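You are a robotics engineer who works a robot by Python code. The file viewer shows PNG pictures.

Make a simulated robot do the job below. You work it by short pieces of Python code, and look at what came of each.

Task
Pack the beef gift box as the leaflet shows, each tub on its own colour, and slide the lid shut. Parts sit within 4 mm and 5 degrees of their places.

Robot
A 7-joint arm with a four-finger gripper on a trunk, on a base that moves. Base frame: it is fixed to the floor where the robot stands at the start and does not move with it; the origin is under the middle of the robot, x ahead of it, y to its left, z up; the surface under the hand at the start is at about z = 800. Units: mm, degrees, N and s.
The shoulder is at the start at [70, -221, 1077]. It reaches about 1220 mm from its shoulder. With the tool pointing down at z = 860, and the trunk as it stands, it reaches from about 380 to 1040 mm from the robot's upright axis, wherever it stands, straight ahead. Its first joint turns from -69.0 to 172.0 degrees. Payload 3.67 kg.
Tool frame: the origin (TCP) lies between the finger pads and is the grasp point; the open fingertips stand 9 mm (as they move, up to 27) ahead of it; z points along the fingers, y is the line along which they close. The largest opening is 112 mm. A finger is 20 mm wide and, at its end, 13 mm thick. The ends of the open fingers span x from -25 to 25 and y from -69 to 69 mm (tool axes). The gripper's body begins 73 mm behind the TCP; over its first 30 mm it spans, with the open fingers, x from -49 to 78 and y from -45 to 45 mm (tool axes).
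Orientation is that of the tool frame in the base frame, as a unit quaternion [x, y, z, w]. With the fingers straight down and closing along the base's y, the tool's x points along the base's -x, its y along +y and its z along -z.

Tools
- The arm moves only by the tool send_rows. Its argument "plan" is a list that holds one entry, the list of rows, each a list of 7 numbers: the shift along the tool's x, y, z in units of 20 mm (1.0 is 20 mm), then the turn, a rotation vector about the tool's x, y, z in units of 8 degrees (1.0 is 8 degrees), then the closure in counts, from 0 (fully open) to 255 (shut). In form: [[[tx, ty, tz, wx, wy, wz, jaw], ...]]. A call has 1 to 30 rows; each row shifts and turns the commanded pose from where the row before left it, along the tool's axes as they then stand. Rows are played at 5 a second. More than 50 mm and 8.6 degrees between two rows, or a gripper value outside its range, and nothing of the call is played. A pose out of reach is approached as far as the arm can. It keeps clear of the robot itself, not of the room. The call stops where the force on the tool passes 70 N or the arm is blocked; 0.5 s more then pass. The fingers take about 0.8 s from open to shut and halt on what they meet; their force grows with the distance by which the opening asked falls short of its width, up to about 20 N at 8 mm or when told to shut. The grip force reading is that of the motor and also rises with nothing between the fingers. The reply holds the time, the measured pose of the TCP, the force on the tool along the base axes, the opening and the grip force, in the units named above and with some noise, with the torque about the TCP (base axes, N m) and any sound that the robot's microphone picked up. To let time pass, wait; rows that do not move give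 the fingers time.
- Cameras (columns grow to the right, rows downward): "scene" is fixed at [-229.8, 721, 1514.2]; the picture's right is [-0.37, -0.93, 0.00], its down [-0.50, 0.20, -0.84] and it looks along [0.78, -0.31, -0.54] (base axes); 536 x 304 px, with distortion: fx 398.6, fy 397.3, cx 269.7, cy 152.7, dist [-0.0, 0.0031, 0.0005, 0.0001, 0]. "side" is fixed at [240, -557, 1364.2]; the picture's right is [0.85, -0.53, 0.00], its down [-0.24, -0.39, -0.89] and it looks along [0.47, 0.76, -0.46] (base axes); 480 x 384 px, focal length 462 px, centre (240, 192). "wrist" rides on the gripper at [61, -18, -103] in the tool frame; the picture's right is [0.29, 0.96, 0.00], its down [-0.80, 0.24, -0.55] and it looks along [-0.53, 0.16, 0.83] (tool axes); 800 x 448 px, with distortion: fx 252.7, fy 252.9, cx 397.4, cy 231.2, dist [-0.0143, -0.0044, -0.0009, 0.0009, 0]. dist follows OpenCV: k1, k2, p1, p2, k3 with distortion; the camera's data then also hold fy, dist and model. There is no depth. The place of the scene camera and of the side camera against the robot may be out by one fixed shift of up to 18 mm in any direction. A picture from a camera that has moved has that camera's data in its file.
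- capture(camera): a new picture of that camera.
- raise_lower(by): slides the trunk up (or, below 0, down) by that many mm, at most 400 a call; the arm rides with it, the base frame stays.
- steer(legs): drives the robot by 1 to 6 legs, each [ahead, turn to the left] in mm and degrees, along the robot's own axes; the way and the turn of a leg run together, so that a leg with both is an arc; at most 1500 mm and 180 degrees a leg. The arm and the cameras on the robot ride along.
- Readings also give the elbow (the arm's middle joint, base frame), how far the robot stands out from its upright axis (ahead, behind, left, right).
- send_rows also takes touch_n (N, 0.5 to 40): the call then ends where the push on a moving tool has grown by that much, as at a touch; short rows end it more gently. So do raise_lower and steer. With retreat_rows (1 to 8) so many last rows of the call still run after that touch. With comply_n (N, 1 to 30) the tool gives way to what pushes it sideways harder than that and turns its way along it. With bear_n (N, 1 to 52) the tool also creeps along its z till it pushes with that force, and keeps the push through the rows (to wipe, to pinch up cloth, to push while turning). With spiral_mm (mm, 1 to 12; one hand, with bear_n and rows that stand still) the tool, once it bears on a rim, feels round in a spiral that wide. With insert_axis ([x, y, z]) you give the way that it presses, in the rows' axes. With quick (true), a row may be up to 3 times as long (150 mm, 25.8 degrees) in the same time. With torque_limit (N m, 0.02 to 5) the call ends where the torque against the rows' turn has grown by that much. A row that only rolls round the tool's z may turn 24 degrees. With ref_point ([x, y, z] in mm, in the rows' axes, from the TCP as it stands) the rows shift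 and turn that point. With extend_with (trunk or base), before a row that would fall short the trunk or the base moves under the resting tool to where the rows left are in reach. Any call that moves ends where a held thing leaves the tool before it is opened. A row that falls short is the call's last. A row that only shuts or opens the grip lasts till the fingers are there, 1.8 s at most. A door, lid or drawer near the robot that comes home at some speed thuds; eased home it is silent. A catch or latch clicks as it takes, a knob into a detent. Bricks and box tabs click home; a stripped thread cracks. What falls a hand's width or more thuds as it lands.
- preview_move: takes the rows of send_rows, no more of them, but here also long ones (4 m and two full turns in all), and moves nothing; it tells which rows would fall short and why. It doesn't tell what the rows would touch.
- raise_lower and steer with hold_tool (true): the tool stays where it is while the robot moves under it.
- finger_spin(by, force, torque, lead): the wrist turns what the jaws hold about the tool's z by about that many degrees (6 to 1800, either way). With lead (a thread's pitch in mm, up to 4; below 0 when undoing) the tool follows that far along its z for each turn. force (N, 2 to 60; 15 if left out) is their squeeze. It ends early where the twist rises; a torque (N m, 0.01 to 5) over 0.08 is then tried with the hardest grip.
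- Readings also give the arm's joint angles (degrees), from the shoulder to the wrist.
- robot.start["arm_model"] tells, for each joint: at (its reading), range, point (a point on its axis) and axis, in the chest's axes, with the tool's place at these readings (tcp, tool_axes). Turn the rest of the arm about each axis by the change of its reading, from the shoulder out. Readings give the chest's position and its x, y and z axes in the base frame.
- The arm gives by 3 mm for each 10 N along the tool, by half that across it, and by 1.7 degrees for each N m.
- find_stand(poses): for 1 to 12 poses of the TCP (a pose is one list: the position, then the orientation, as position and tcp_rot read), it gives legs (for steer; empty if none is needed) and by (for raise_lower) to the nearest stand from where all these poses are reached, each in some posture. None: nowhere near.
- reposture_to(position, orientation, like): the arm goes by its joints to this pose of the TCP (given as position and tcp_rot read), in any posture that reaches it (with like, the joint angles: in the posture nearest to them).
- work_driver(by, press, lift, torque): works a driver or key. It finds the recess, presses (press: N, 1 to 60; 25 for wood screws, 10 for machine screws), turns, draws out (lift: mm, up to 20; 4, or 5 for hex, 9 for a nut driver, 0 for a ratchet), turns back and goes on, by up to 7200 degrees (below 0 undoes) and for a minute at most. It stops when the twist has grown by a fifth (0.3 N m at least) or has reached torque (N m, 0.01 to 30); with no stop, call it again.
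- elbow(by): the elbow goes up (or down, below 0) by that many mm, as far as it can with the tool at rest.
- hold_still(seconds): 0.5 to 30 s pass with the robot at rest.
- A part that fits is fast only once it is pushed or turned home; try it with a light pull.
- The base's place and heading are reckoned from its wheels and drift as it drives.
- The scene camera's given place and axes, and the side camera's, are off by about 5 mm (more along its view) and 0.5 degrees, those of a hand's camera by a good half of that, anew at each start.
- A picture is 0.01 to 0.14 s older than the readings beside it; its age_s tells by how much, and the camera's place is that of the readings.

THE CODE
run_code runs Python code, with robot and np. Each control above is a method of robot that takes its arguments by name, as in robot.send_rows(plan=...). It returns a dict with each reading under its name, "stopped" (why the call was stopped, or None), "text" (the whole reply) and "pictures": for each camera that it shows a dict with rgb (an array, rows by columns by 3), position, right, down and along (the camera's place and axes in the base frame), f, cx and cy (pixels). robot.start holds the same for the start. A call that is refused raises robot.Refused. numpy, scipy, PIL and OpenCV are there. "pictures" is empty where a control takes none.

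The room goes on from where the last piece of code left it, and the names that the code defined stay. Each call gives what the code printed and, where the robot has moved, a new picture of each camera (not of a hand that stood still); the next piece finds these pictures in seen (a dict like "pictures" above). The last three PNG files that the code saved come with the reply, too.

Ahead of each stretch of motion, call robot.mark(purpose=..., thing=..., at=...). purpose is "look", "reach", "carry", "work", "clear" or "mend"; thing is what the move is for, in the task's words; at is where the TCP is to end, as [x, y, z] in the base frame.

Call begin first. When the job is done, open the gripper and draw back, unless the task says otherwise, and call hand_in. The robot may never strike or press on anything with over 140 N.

Request:
begin()

```text
The code runs in /workdir/runs/start0.
time_s: 0.0
position: [615.3, -159.8, 1118.9]
tcp_rot: [0.0, 1.0, 0.0, 0.0]
force: [-0.1, -0.7, 0.4]
wrist_torque: [0.04, -0.01, 0.03]
width: 111.7
finger_force: 0.1
joint angles: [168.4, 5.4, 11.2, 113.8, -8.9, -56.1, 15.0]
elbow: [208.3, -264.1, 1576.4]
trunk travel left (down, up): [-525.0, 315.0]
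robot x, y, heading: [-2.3, -1.2, -0.1]
stands out: [677.0, 280.0, 300.0, 332.0]
chest position: [-0.3, -0.1, 1076.1]
chest axes: [[1.0, 0.0, -0.0001], [0.0, 1.0, 0.0003], [0.0001, -0.0003, 1.0]]
at 0 s; pictures: scene, wrist, side
```

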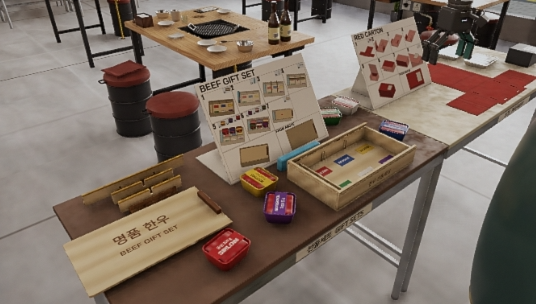

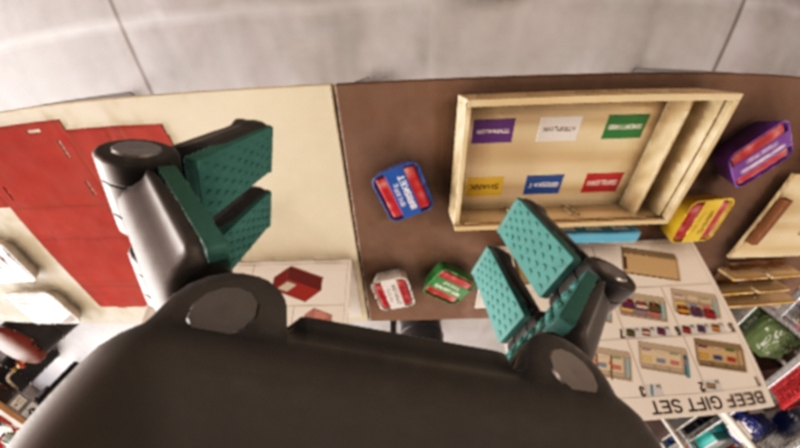

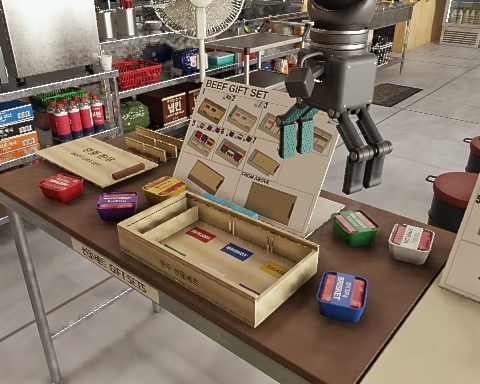

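```python
from PIL import Image
import numpy as np, os
print(os.getcwd())
print(robot.start.keys())
for k,v in robot.start.items():
    if k!='pictures': print(k, v)
for c,p in robot.start['pictures'].items():
    print(c,{k:(v if k!='rgb' else v.shape) for k,v in p.items()})
def crop(p,box,s,name):
    im=Image.fromarray(p['rgb'] if isinstance(p,dict) else p).crop(box)
    im=im.resize((int(im.width*s),int(im.height*s)),Image.LANCZOS); im.save(name)
P0=robot.start['pictures']
crop(P0['scene'],(40,40,460,304),3.5,'a.png')
crop(P0['side'],(0,60,480,350),3.2,'b.png')
crop(P0['wrist'],(340,60,800,448),3.2,'c.png')
```

```text
/workdir/runs/start0
dict_keys(['stopped', 'text', 'time_s', 'position', 'tcp_rot', 'force', 'wrist_torque', 'width', 'finger_force', 'joint angles', 'elbow', 'trunk travel left (down, up)', 'robot x, y, heading', 'stands out', 'chest position', 'chest axes', 'pictures', 'arm_model'])
stopped None
text time_s: 0.0
position: [615.3, -159.8, 1118.9]
tcp_rot: [0.0, 1.0, 0.0, 0.0]
force: [-0.1, -0.7, 0.4]
wrist_torque: [0.04, -0.01, 0.03]
width: 111.7
finger_force: 0.1
joint angles: [168.4, 5.4, 11.2, 113.8, -8.9, -56.1, 15.0]
elbow: [208.3, -264.1, 1576.4]
trunk travel left (down, up): [-525.0, 315.0]
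robot x, y, heading: [-2.3, -1.2, -0.1]
stands out: [677.0, 280.0, 300.0, 332.0]
chest position: [-0.3, -0.1, 1076.1]
chest axes: [[1.0, 0.0, -0.0001], [0.0, 1.0, 0.0003], [0.0001, -0.0003, 1.0]]
time_s 0.0
position [615.3, -159.8, 1118.9]
tcp_rot [0.0, 1.0, 0.0, 0.0]
force [-0.1, -0.7, 0.4]
wrist_torque [0.04, -0.01, 0.03]
width 111.7
finger_force 0.1
joint angles [168.4, 5.4, 11.2, 113.8, -8.9, -56.1, 15.0]
elbow [208.3, -264.1, 1576.4]
trunk travel left (down, up) [-525.0, 315.0]
robot x, y, heading [-2.3, -1.2, -0.1]
stands out [677.0, 280.0, 300.0, 332.0]
chest position [-0.3, -0.1, 1076.1]
chest axes [[1.0, 0.0, -0.0001], [0.0, 1.0, 0.0003], [0.0001, -0.0003, 1.0]]
arm_model {'at': [168.4, 5.37, 11.2, 113.83, -8.94, -56.07, 14.97], 'range': [[-66.0, 170.0], [-23.0, 147.0], [-147.0, 147.0], [2.0, 144.0], [-164.0, 164.0], [-115.0, 115.0], [-172.0, 172.0]], 'point': [[69.9, -135.9, 0.1], [69.9, -221.2, 0.2], [101.1, -235.7, 152.3], [209.1, -262.7, 500.8], [353.2, -230.0, 445.0], [614.8, -159.9, 262.9], [614.8, -160.0, 207.9]], 'axis': [[0.0, -1.0, 0.0003], [0.9796, -0.0001, -0.2009], [0.2, -0.0933, 0.9753], [-0.1718, 0.9767, 0.1287], [0.8016, 0.2145, -0.558], [0.2587, -0.9659, 0.0003], [0.0002, -0.0003, -1.0]], 'slides': [False, False, False, False, False, False, False], 'tcp': [614.9, -160.0, 41.4], 'tool_axes': [[-1.0, -0.0005, -0.0002], [-0.0005, 1.0, -0.0003], [0.0002, -0.0003, -1.0]]}
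scene {'position': array([-229.8,  721. , 1514.2]), 'right': array([-0.372 , -0.9282,  0.    ]), 'down': array([-0.5003,  0.2005, -0.8423]), 'along': array([ 0.7819, -0.3133, -0.539 ]), 'f': 398.6, 'cx': 269.7, 'cy': 152.7, 'fy': 397.3, 'dist': array([-0.    ,  0.0031,  0.0005,  0.0001,  0.    ]), 'model': 'radial', 'age_s': 0.108, 'rgb': (304, 536, 3)}
wrist {'position': array([ 555.4, -178.4, 1221.3]), 'right': array([-2.895e-01,  9.572e-01,  8.000e-04]), 'down': array([0.7972, 0.2406, 0.5536]), 'along': array([ 0.5297,  0.1609, -0.8328]), 'f': 252.7, 'cx': 397.4, 'cy': 231.2, 'fy': 252.9, 'dist': array([-0.0143, -0.0044, -0.0009,  0.0009,  0.    ]), 'model': 'radial', 'age_s': 0.025, 'rgb': (448, 800, 3)}
side {'position': array([ 240. , -557. , 1364.2]), 'right': array([ 0.8508, -0.5255,  0.    ]), 'down': array([-0.2394, -0.3876, -0.8902]), 'along': array([ 0.4678,  0.7574, -0.4556]), 'f': 461.5, 'cx': 240.0, 'cy': 192.0, 'age_s': 0.078, 'rgb': (384, 480, 3)}
at 0 s; pictures: a.png, b.png, c.png
```

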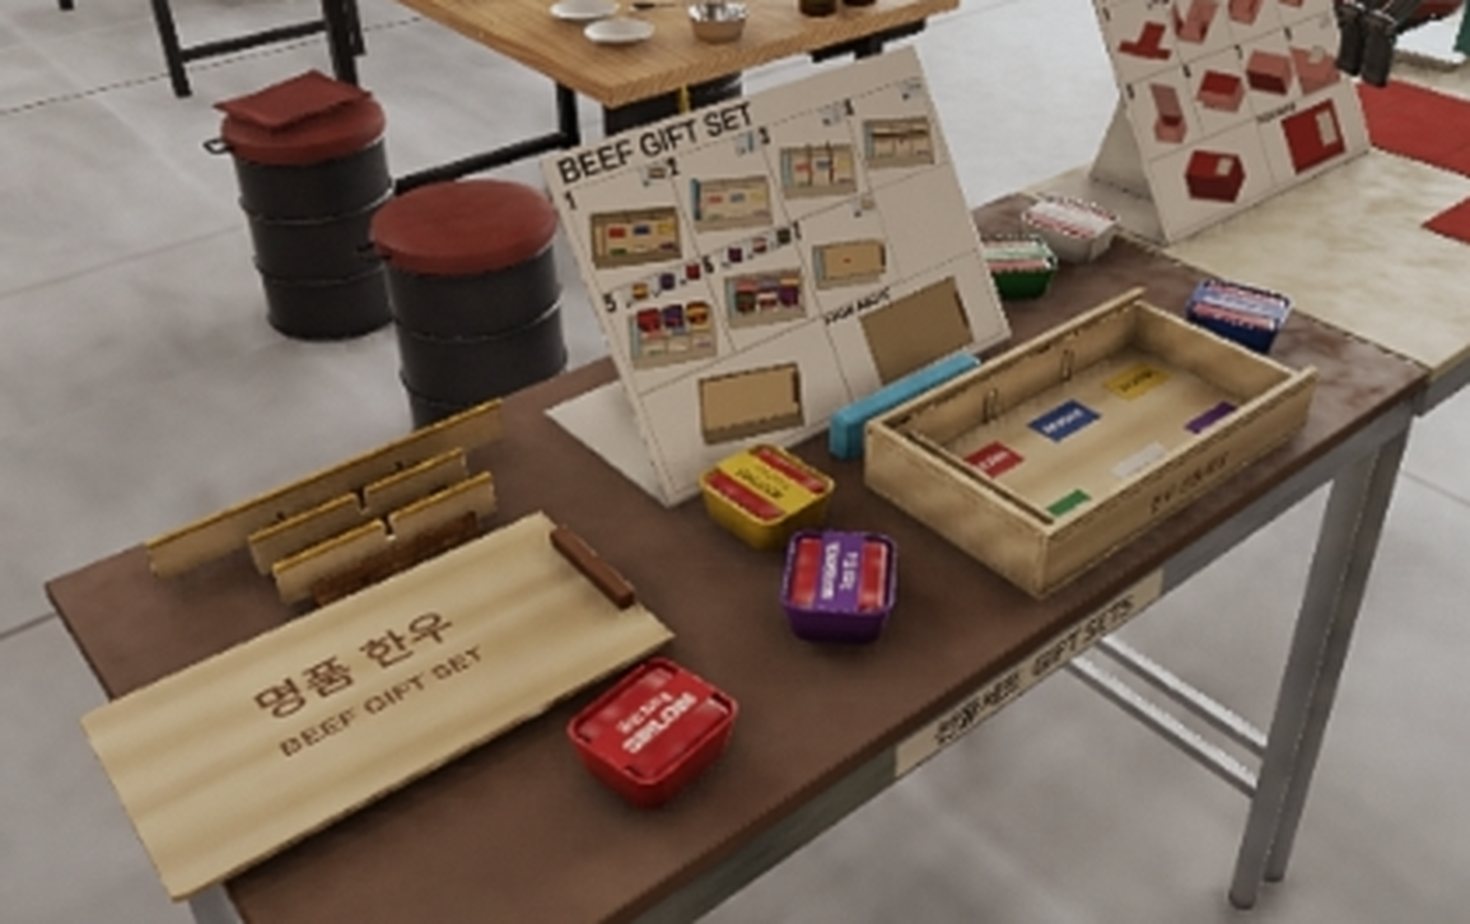

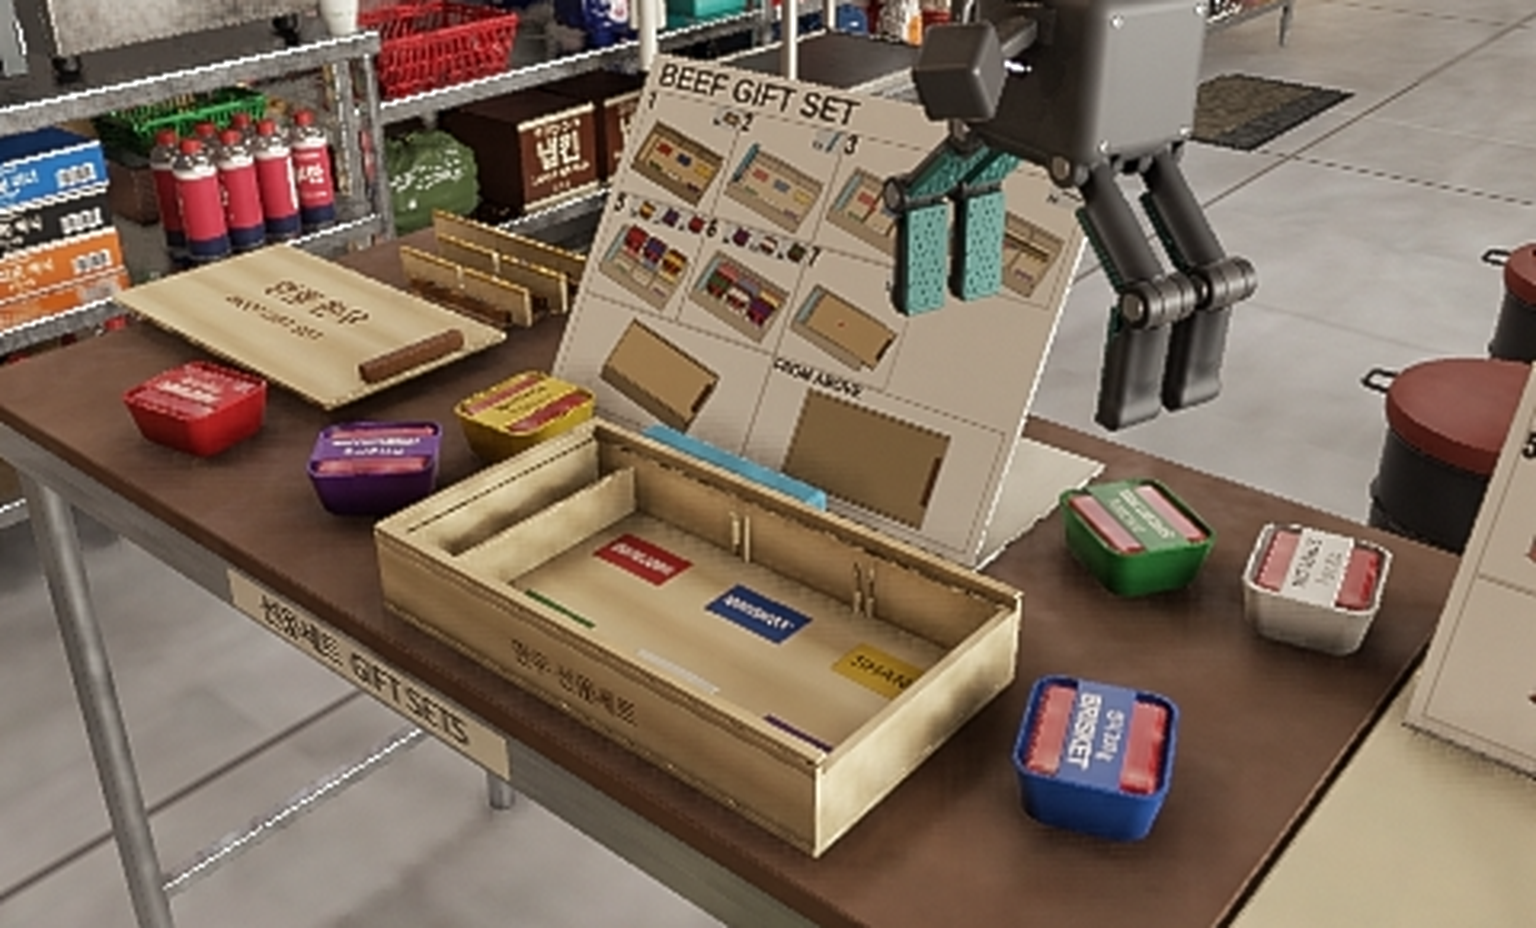

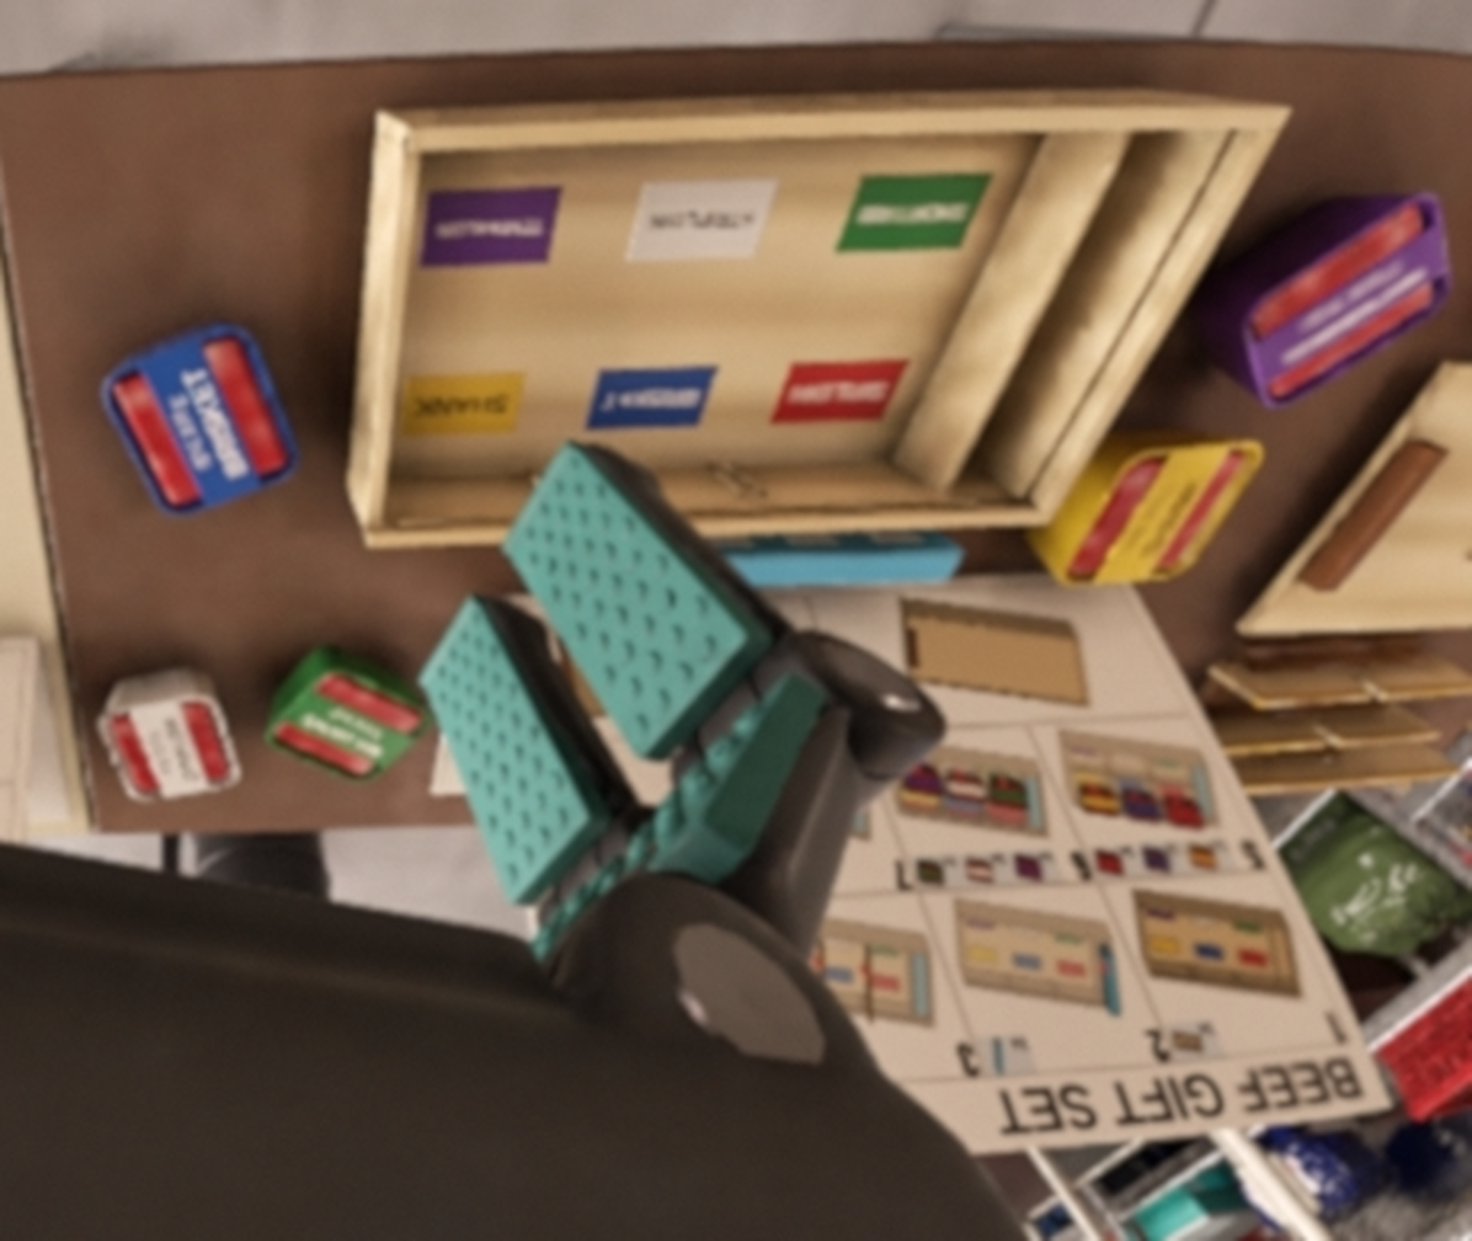

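```python
import cv2
def cap(c,n=6):
    ps=[robot.capture(camera=c)['pictures'][c] for i in range(n)]
    p=dict(ps[-1]); p['rgb']=np.mean([q['rgb'].astype(float) for q in ps],0).round().astype(np.uint8)
    return p
r=robot.capture(camera='scene'); print(r['text'])
S0=cap('scene',10); D0=cap('side',10); W0=cap('wrist',10)
crop(S0,(190,50,335,190),9,'a.png')
crop(D0,(165,70,345,240),8,'b.png')
im=Image.fromarray(W0['rgb']).crop((560,230,790,430)).rotate(180); im.resize((im.width*6,im.height*6),Image.LANCZOS).save('c.png')
```

```text
taken
at 0 s; pictures: a.png, b.png, c.png
```

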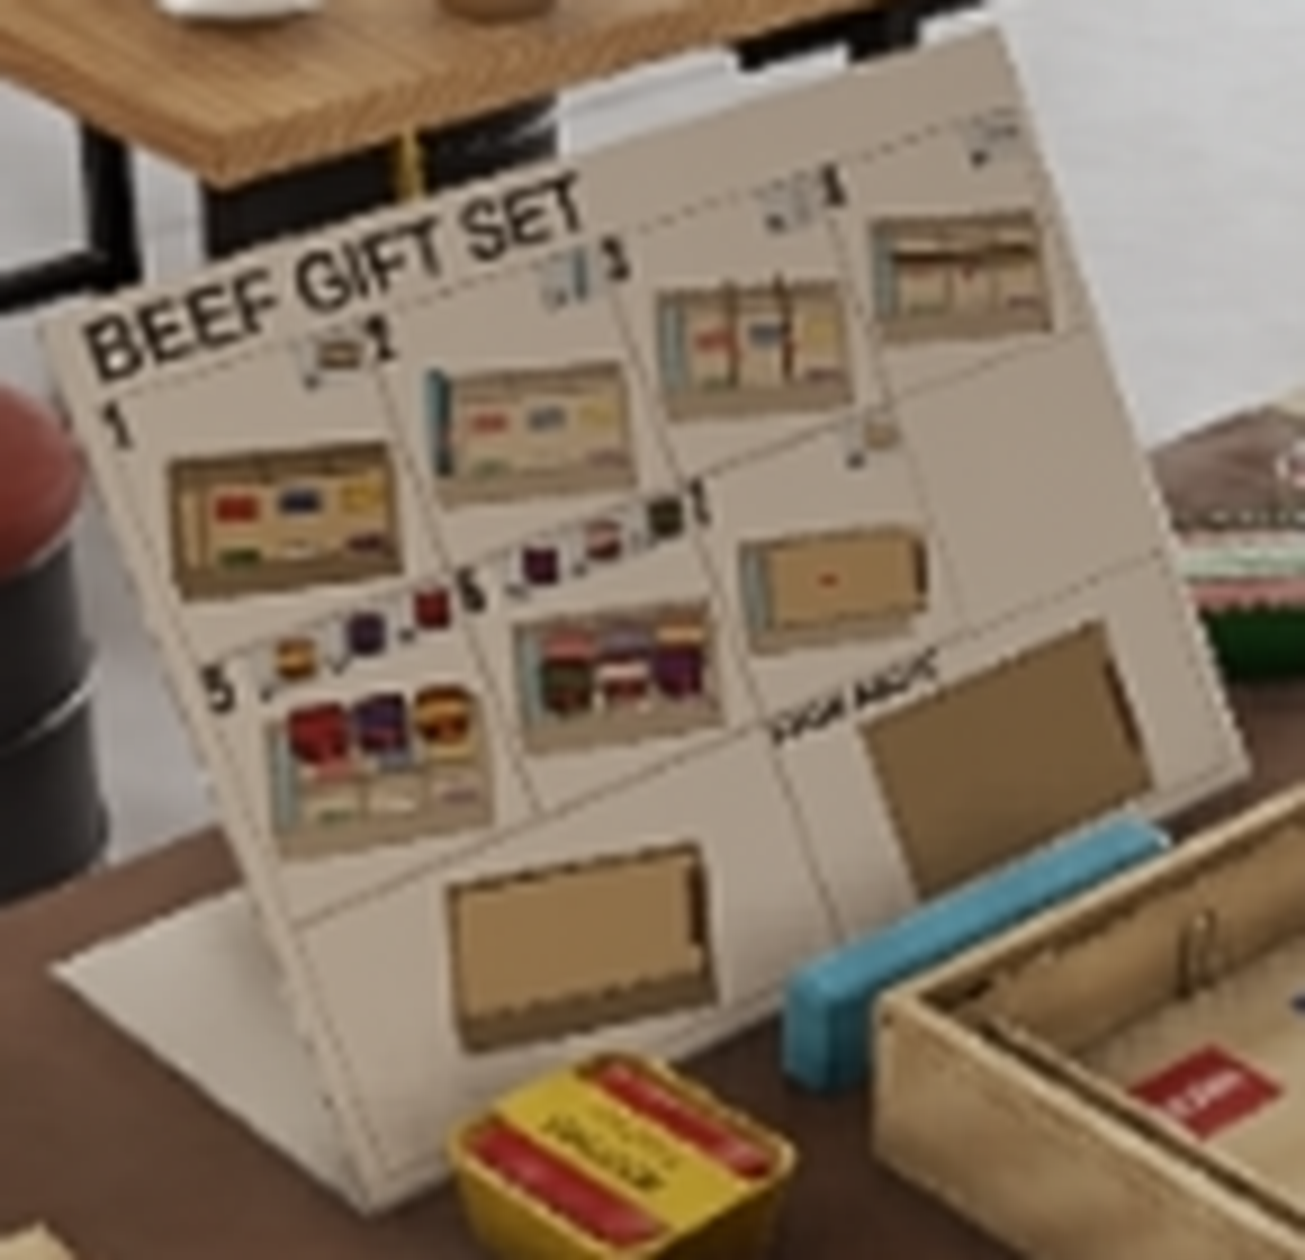

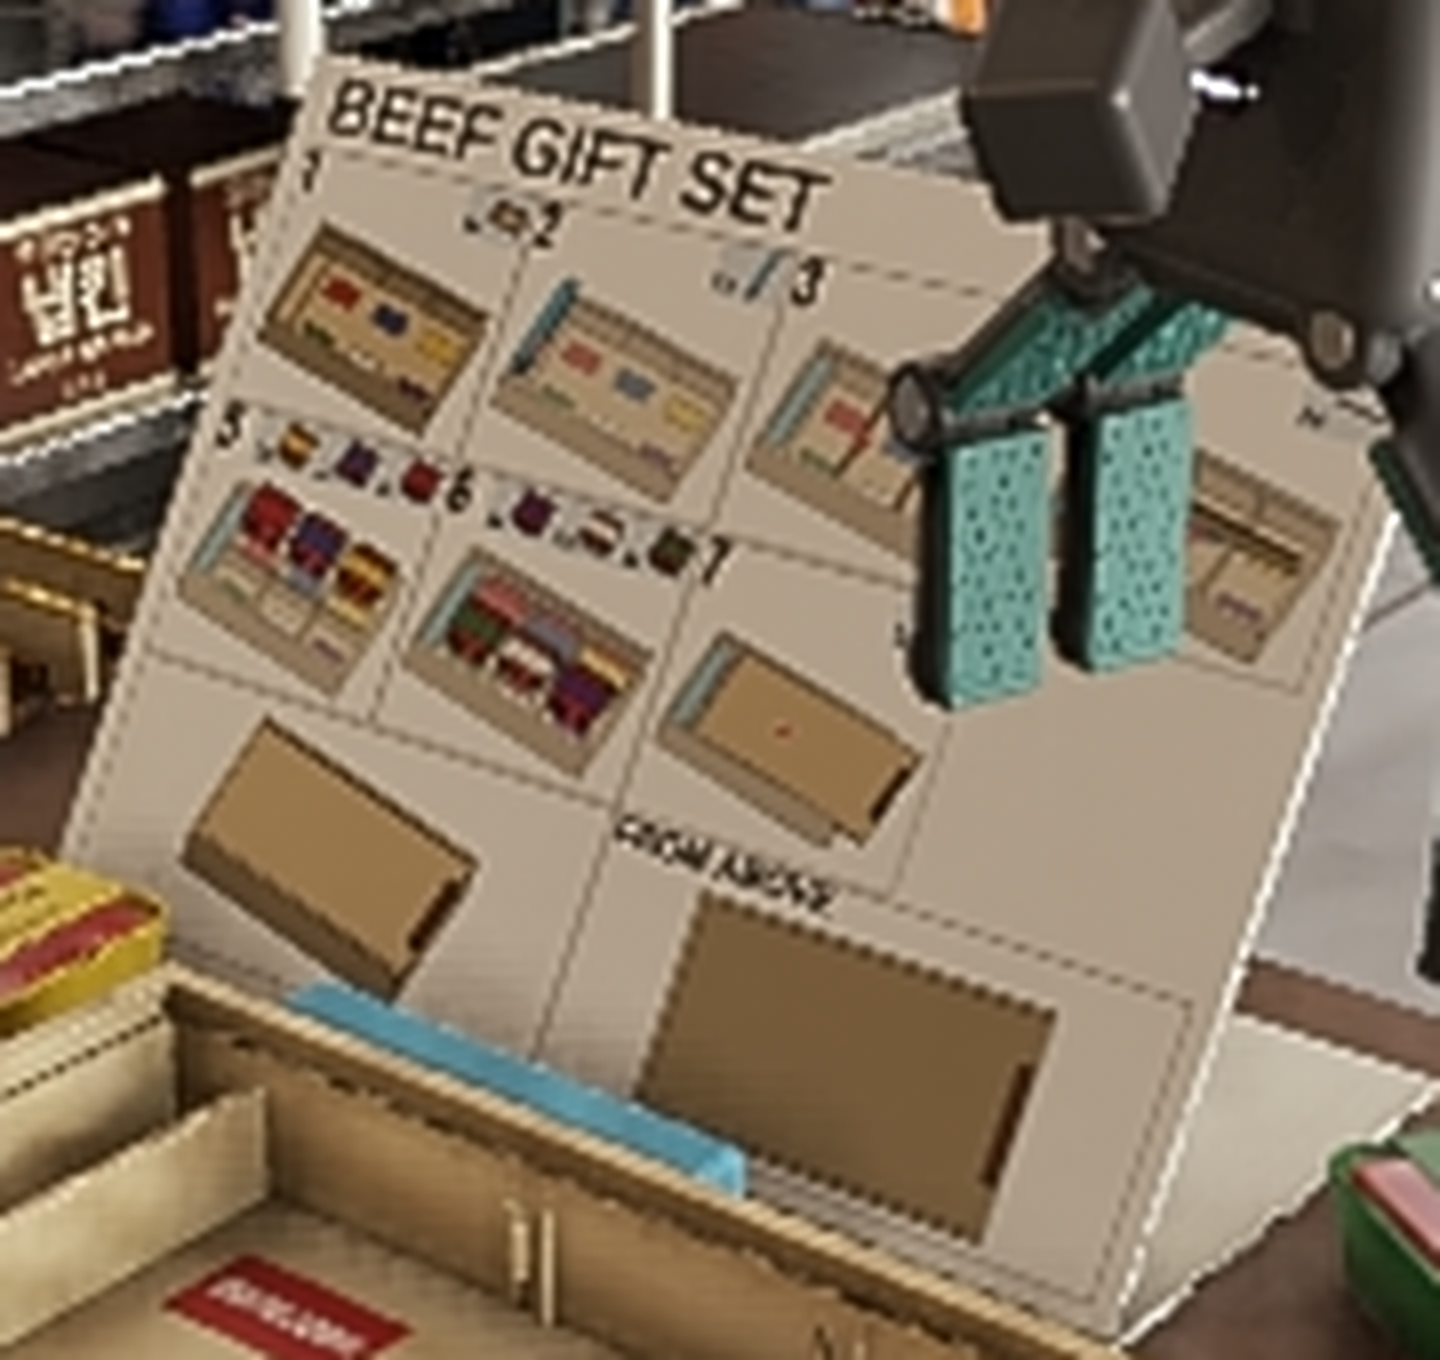

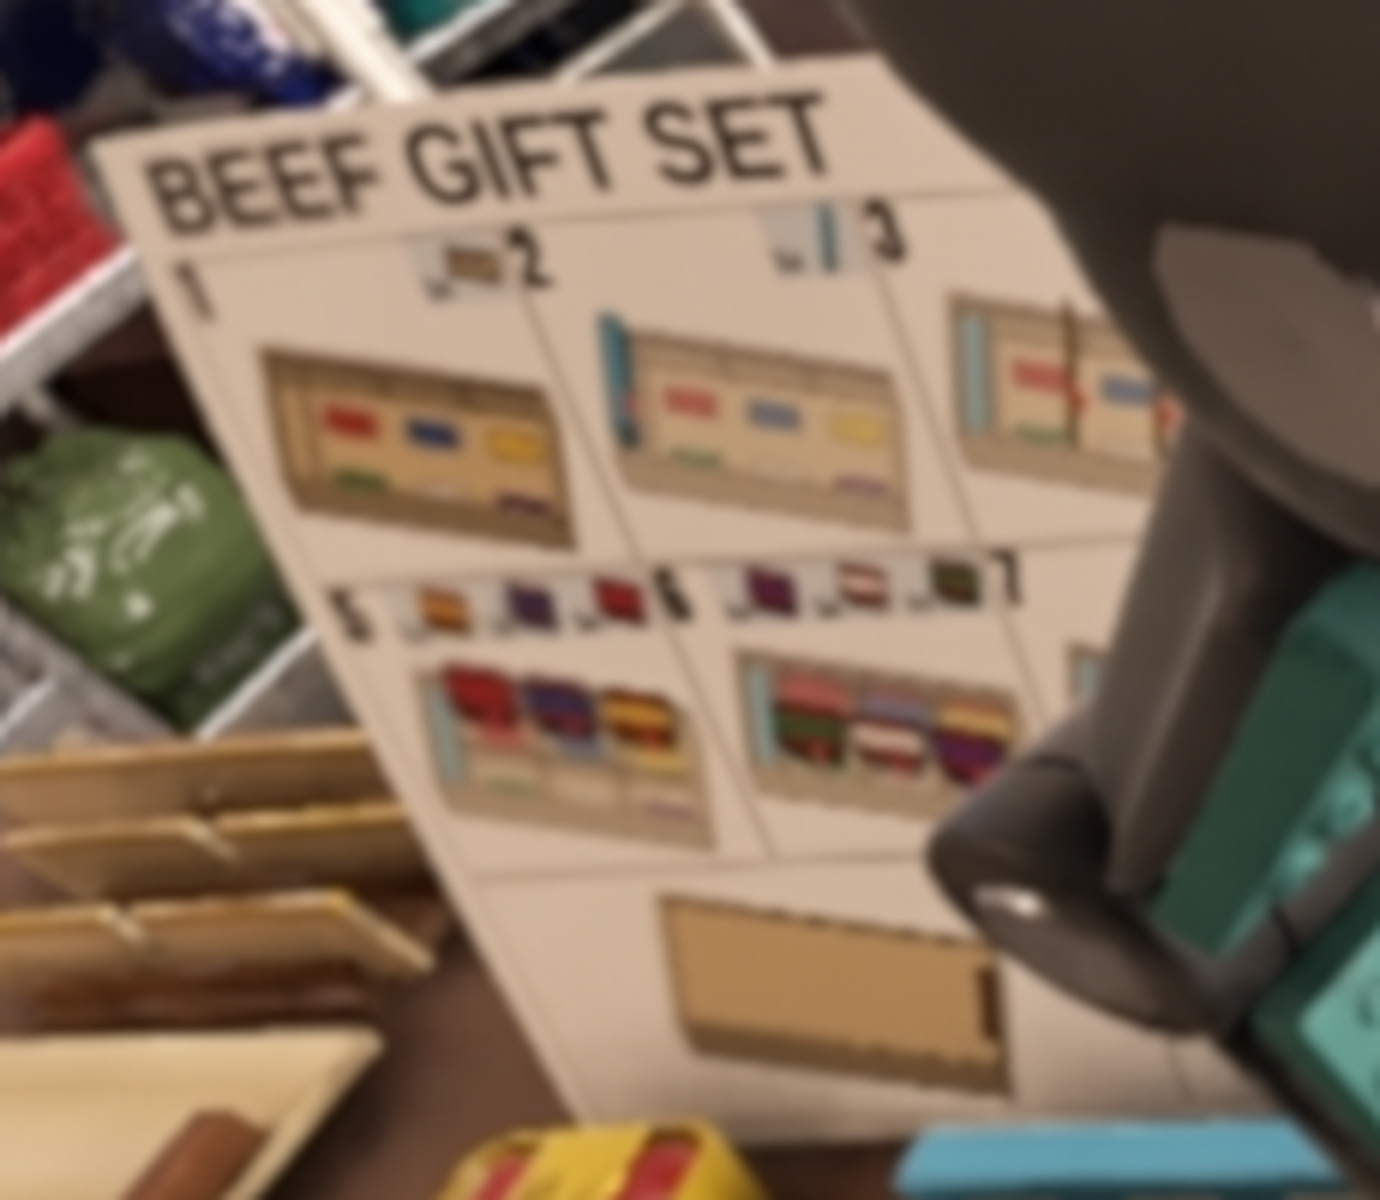

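```python
from scipy.spatial.transform import Rotation as Rot
from scipy.optimize import least_squares
from PIL import ImageDraw
np.set_printoptions(precision=2,suppress=True,linewidth=150)
def camK(p):
    K=np.array([[p['f'],0,p['cx']],[0,p.get('fy',p['f']),p['cy']],[0,0,1.]])
    d=np.array(p.get('dist',np.zeros(5)),float)
    R=np.array([p['right'],p['down'],p['along']],float)
    return K,d,R,np.array(p['position'],float)
def proj(p,X):
    K,d,R,t=camK(p); X=np.asarray(X,float); c=(X-t)@R.T
    x=c[...,0]/c[...,2]; y=c[...,1]/c[...,2]; r2=x*x+y*y
    k=1+d[0]*r2+d[1]*r2**2+d[4]*r2**3
    xd=x*k+2*d[2]*x*y+d[3]*(r2+2*x*x); yd=y*k+d[2]*(r2+2*y*y)+2*d[3]*x*y
    return np.stack([K[0,0]*xd+K[0,2],K[1,1]*yd+K[1,2]],-1)
def ray(p,uv):
    K,d,R,t=camK(p)
    n=cv2.undistortPointsIter(np.array(uv,float).reshape(-1,1,2),K,d,None,None,(3,50,1e-9)).reshape(-1,2)[0]
    v=np.array([n[0],n[1],1])@R
    return t,v/np.linalg.norm(v)
def onz(p,uv,z):
    t,v=ray(p,uv); return t+v*(z-t[2])/v[2]
def tri(obs):
    A=np.zeros((3,3));b=np.zeros(3);rs=[]
    for p,uv in obs:
        t,v=ray(p,uv);M=np.eye(3)-np.outer(v,v);A+=M;b+=M@t;rs.append((t,M))
    X=np.linalg.solve(A,b)
    return X,[round(float(np.linalg.norm(M@(X-t))),1) for t,M in rs]
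# picture coordinates: continuous, pixel centre at +0.5
def ortho(p,z,xr,yr,s=3,name=None,grid=20):
    H=int((xr[1]-xr[0])*s);W=int((yr[1]-yr[0])*s)
    xs=xr[1]-(np.arange(H)+.5)/s; ys=yr[1]-(np.arange(W)+.5)/s
    X=np.stack(np.meshgrid(xs,ys,indexing='ij')+[np.full((H,W),float(z))] if isinstance(np.meshgrid(xs,ys),list) else list(np.meshgrid(xs,ys,indexing='ij'))+[np.full((H,W),float(z))],-1)
    uv=(proj(p,X)-0.5).astype(np.float32)
    im=Image.fromarray(cv2.remap(p['rgb'],uv[...,0],uv[...,1],cv2.INTER_CUBIC))
    if grid:
        d=ImageDraw.Draw(im)
        gx=np.arange(np.ceil(xr[0]/grid)*grid,xr[1],grid); gy=np.arange(np.ceil(yr[0]/grid)*grid,yr[1],grid)
        for x in gx:
            d.text((2,(xr[1]-x)*s-5),str(int(x)),fill=(0,255,255))
            for y in gy:
                u,v=(yr[1]-y)*s,(xr[1]-x)*s; d.line([u-2,v,u+2,v],fill=(0,255,255)); d.line([u,v-2,u,v+2],fill=(0,255,255))
        for y in gy: d.text(((yr[1]-y)*s-8,2),str(int(y)),fill=(0,255,255))
    if name: im.save(name)
    return im
def zoom(p,box,s,name=None,pts=(),lines=(),step=10,gain=1.0):
    a=np.clip(p['rgb'].astype(float)*gain,0,255).astype(np.uint8)
    im=Image.fromarray(a).crop(box); im=im.resize((int(im.width*s),int(im.height*s)),Image.BICUBIC); d=ImageDraw.Draw(im)
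    if step:
        for u in range(int(np.ceil(box[0]/step)*step),box[2],step):
            d.text(((u-box[0])*s+1,1),str(u),fill=(0,255,255)); d.line([(u-box[0])*s,0,(u-box[0])*s,8],fill=(0,255,255))
        for v in range(int(np.ceil(box[1]/step)*step),box[3],step):
            d.text((1,(v-box[1])*s+1),str(v),fill=(0,255,255)); d.line([0,(v-box[1])*s,8,(v-box[1])*s],fill=(0,255,255))
    o=np.array(box[:2])
    for X in pts:
        u,v=(proj(p,X)-o)*s; d.ellipse([u-3,v-3,u+3,v+3],outline=(0,255,0))
    for L in lines:
        L=np.array(L,float); Q=np.concatenate([np.linspace(L[i],L[i+1],10) for i in range(len(L)-1)])
        d.line([tuple(q) for q in (proj(p,Q)-o)*s],fill=(0,255,0))
    if name: im.save(name)
    return im
zoom(S0,(230,110,430,220),7,'a.png',gain=1.2)
zoom(D0,(105,170,335,335),6,'b.png')
zoom(W0,(435,75,755,255),4.5,'c.png')
```

```text
at 0 s; pictures: a.png, b.png, c.png
```

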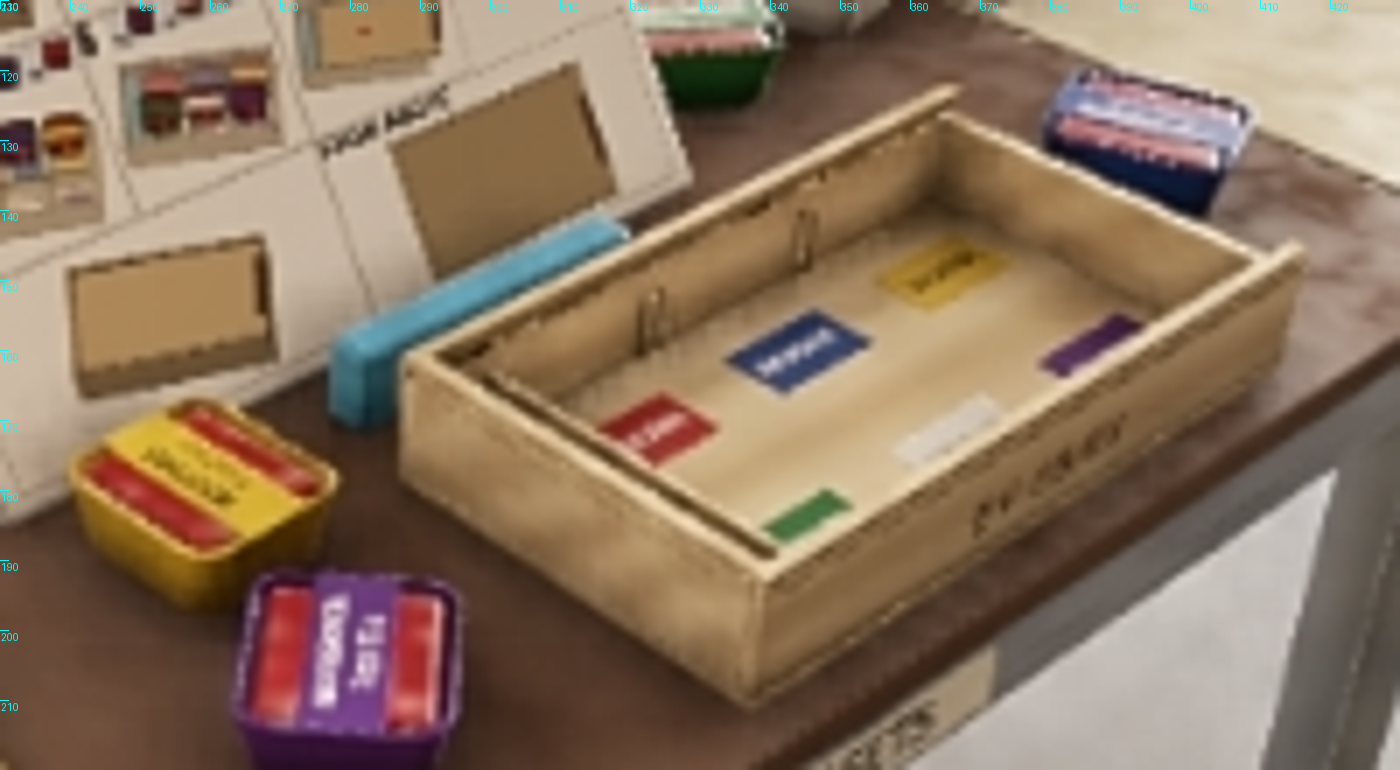

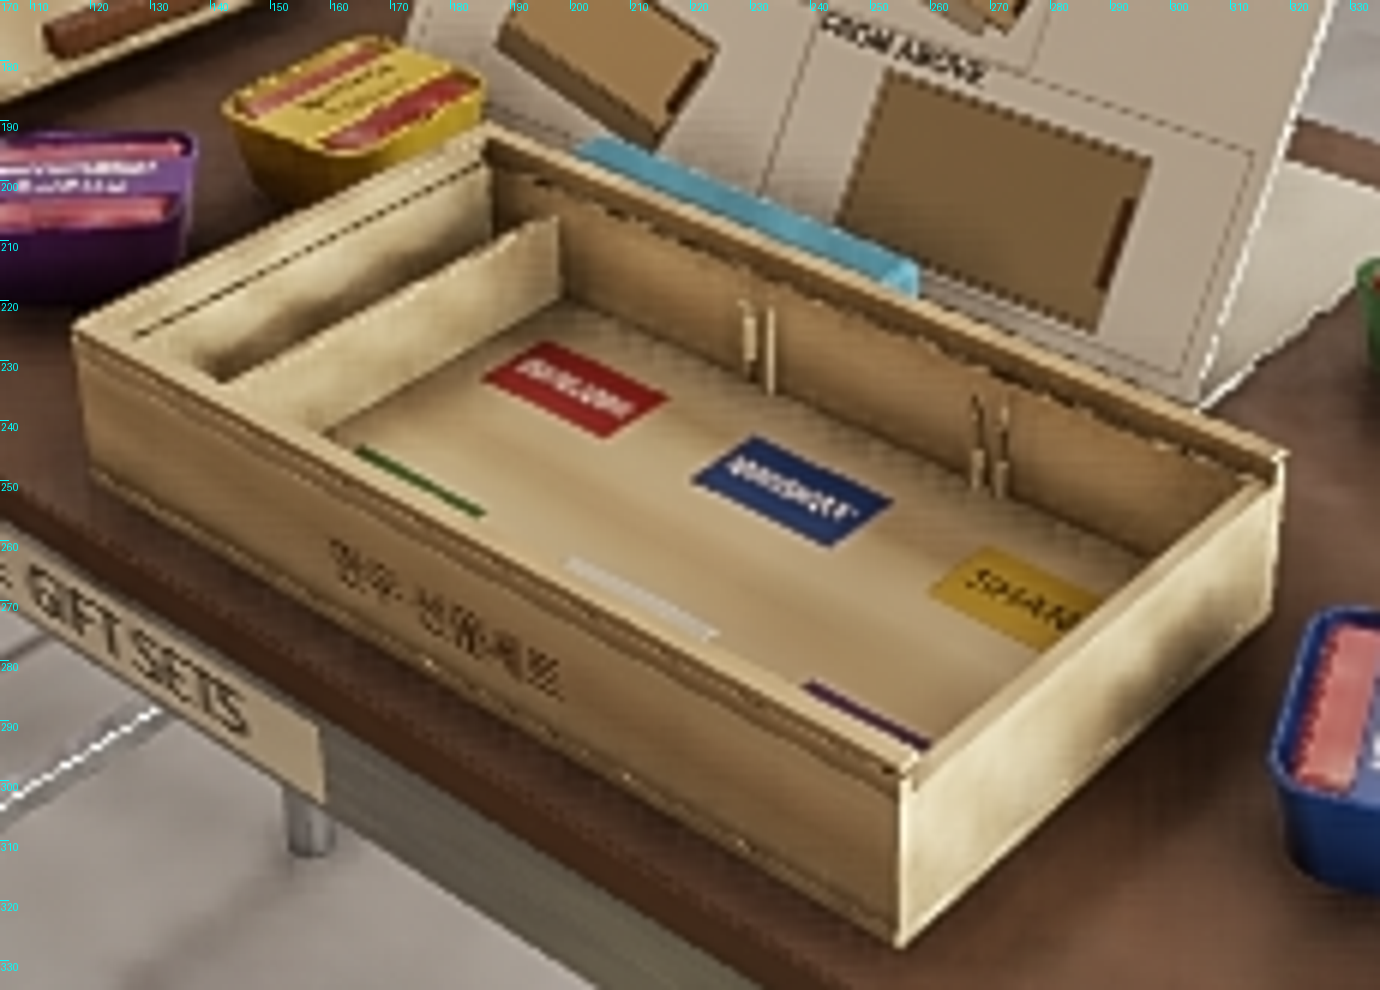

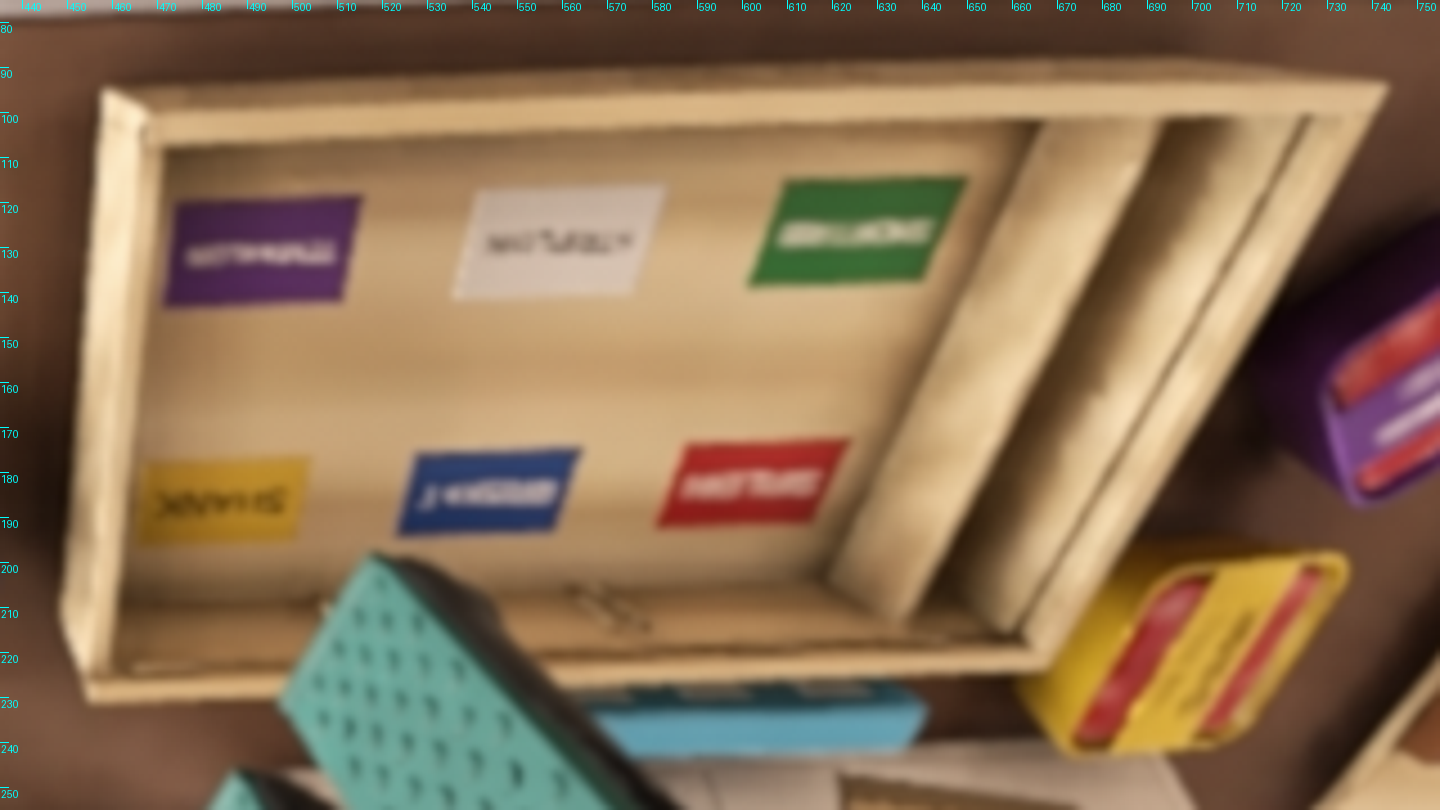

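```python
def sc(u,v): return (230+u/7,110+v/7)
def sd(u,v): return (105+u/6,170+v/6)
def wr(u,v): return (435+u/4.5,75+v/4.5)
pts={
'topFL':[sc(768,580),sd(72,328),wr(1390,84)],
'topBL':[sc(402,355),sd(488,122),wr(1046,668)],
'topBR':[sc(955,85),sd(1290,452),wr(88,702)],
'topFR':[sc(1303,246),sd(903,772),wr(143,118)],
'botFL':[sc(755,710),sd(92,480),None],
'botFR':[None,sd(900,947),wr(104,88)],
'botBR':[None,sd(1274,610),wr(60,610)],
'blueBL':[sc(724,360),sd(753,434),wr(555,531)],
'blueBR':[sc(815,309),sd(895,500),wr(396,537)],
'blueFR':[sc(873,342),sd(831,548),wr(415,453)],
'blueFL':[sc(782,395),sd(690,480),wr(583,447)],
'redBR':[sc(662,392),sd(670,397),wr(655,529)],
'redFR':[sc(719,428),sd(606,439),wr(686,443)],
'redBL':[None,sd(543,339),wr(812,523)],
'redFL':[None,sd(480,378),wr(852,438)],
'greenBR':[sc(833,488),sd(487,512),wr(747,288)],
'purpBL':[sc(1040,366),sd(812,680),wr(343,302)],
'yelFL':[sc(930,313),sd(928,590),wr(312,456)],
'yelBL':[sc(874,280),sd(988,545),wr(297,540)],
}
for k,v in pts.items():
    obs=[(p,u) for p,u in zip((S0,D0,W0),v) if u]
    print(k,*tri(obs), '| SD', tri(obs[:2])[0] if len(obs)==3 else '', 'DW',tri(obs[-2:])[0])
ortho(W0,806,(440,900),(-320,400),2,'a.png')
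ortho(S0,806,(400,950),(-320,900),1.2,'b.png',grid=50)
ortho(D0,806,(400,950),(-320,900),1.2,'c.png',grid=50)
```

```text
topFL [449.94 253.87 876.  ] [1.4, 4.2, 5.0] | SD [449.13 256.53 878.8 ] DW [449.33 247.73 879.77]
topBL [635.04 318.12 876.25] [1.5, 4.5, 5.7] | SD [634.87 320.21 879.17] DW [629.26 300.22 886.88]
topBR [747.03 -21.26 879.99] [1.0, 2.2, 2.6] | SD [747.38 -19.86 880.68] DW [740.54 -27.67 888.54]
topFR [566.4  -81.83 877.27] [1.9, 3.6, 4.1] | SD [565.03 -78.63 878.35] DW [564.68 -84.47 880.69]
botFL [448.28 256.2  817.35] [0.9, 0.9] | SD  DW [448.28 256.2  817.35]
botFR [563.46 -84.46 820.65] [2.3, 2.3] | SD  DW [563.46 -84.46 820.65]
botBR [736.07 -30.73 832.32] [0.8, 0.8] | SD  DW [736.07 -30.73 832.32]
blueBL [654.87 150.55 820.36] [1.5, 4.1, 5.0] | SD [654.42 153.26 822.59] DW [648.38 136.53 833.51]
blueBR [675.43  91.17 820.71] [1.8, 3.2, 4.5] | SD [675.55  93.65 822.3 ] DW [668.5   79.29 833.27]
blueFR [643.27  80.13 819.59] [1.9, 3.4, 4.7] | SD [643.15  82.92 821.28] DW [637.72  69.53 831.02]
blueFL [622.8  139.63 819.12] [1.5, 3.7, 4.6] | SD [622.61 142.17 821.01] DW [618.   127.88 830.35]
redBR [642.65 188.31 819.85] [1.7, 3.8, 5.0] | SD [642.09 190.87 822.23] DW [637.19 175.34 830.85]
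redFR [610.42 177.48 818.71] [2.1, 4.0, 5.5] | SD [610.29 180.35 821.05] DW [605.39 163.89 830.42]
redBL [617.5  235.05 829.13] [4.3, 4.3] | SD  DW [617.5  235.05 829.13]
redFL [585.78 223.51 829.22] [3.7, 3.7] | SD  DW [585.78 223.51 829.22]
greenBR [554.77 156.62 820.53] [0.7, 4.1, 4.2] | SD [553.27 159.04 822.85] DW [553.38 150.45 826.45]
purpBL [600.46  22.92 821.03] [1.4, 3.4, 3.1] | SD [599.27  25.05 822.34] DW [598.59  17.98 828.1 ]
yelFL [655.64  42.75 820.27] [1.7, 3.9, 4.3] | SD [655.95  45.28 821.5 ] DW [649.46  31.92 833.87]
yelBL [687.02  53.21 821.39] [1.3, 2.7, 3.4] | SD [687.12  55.18 822.5 ] DW [681.24  44.41 831.83]
at 0 s; pictures: a.png, b.png, c.png
```

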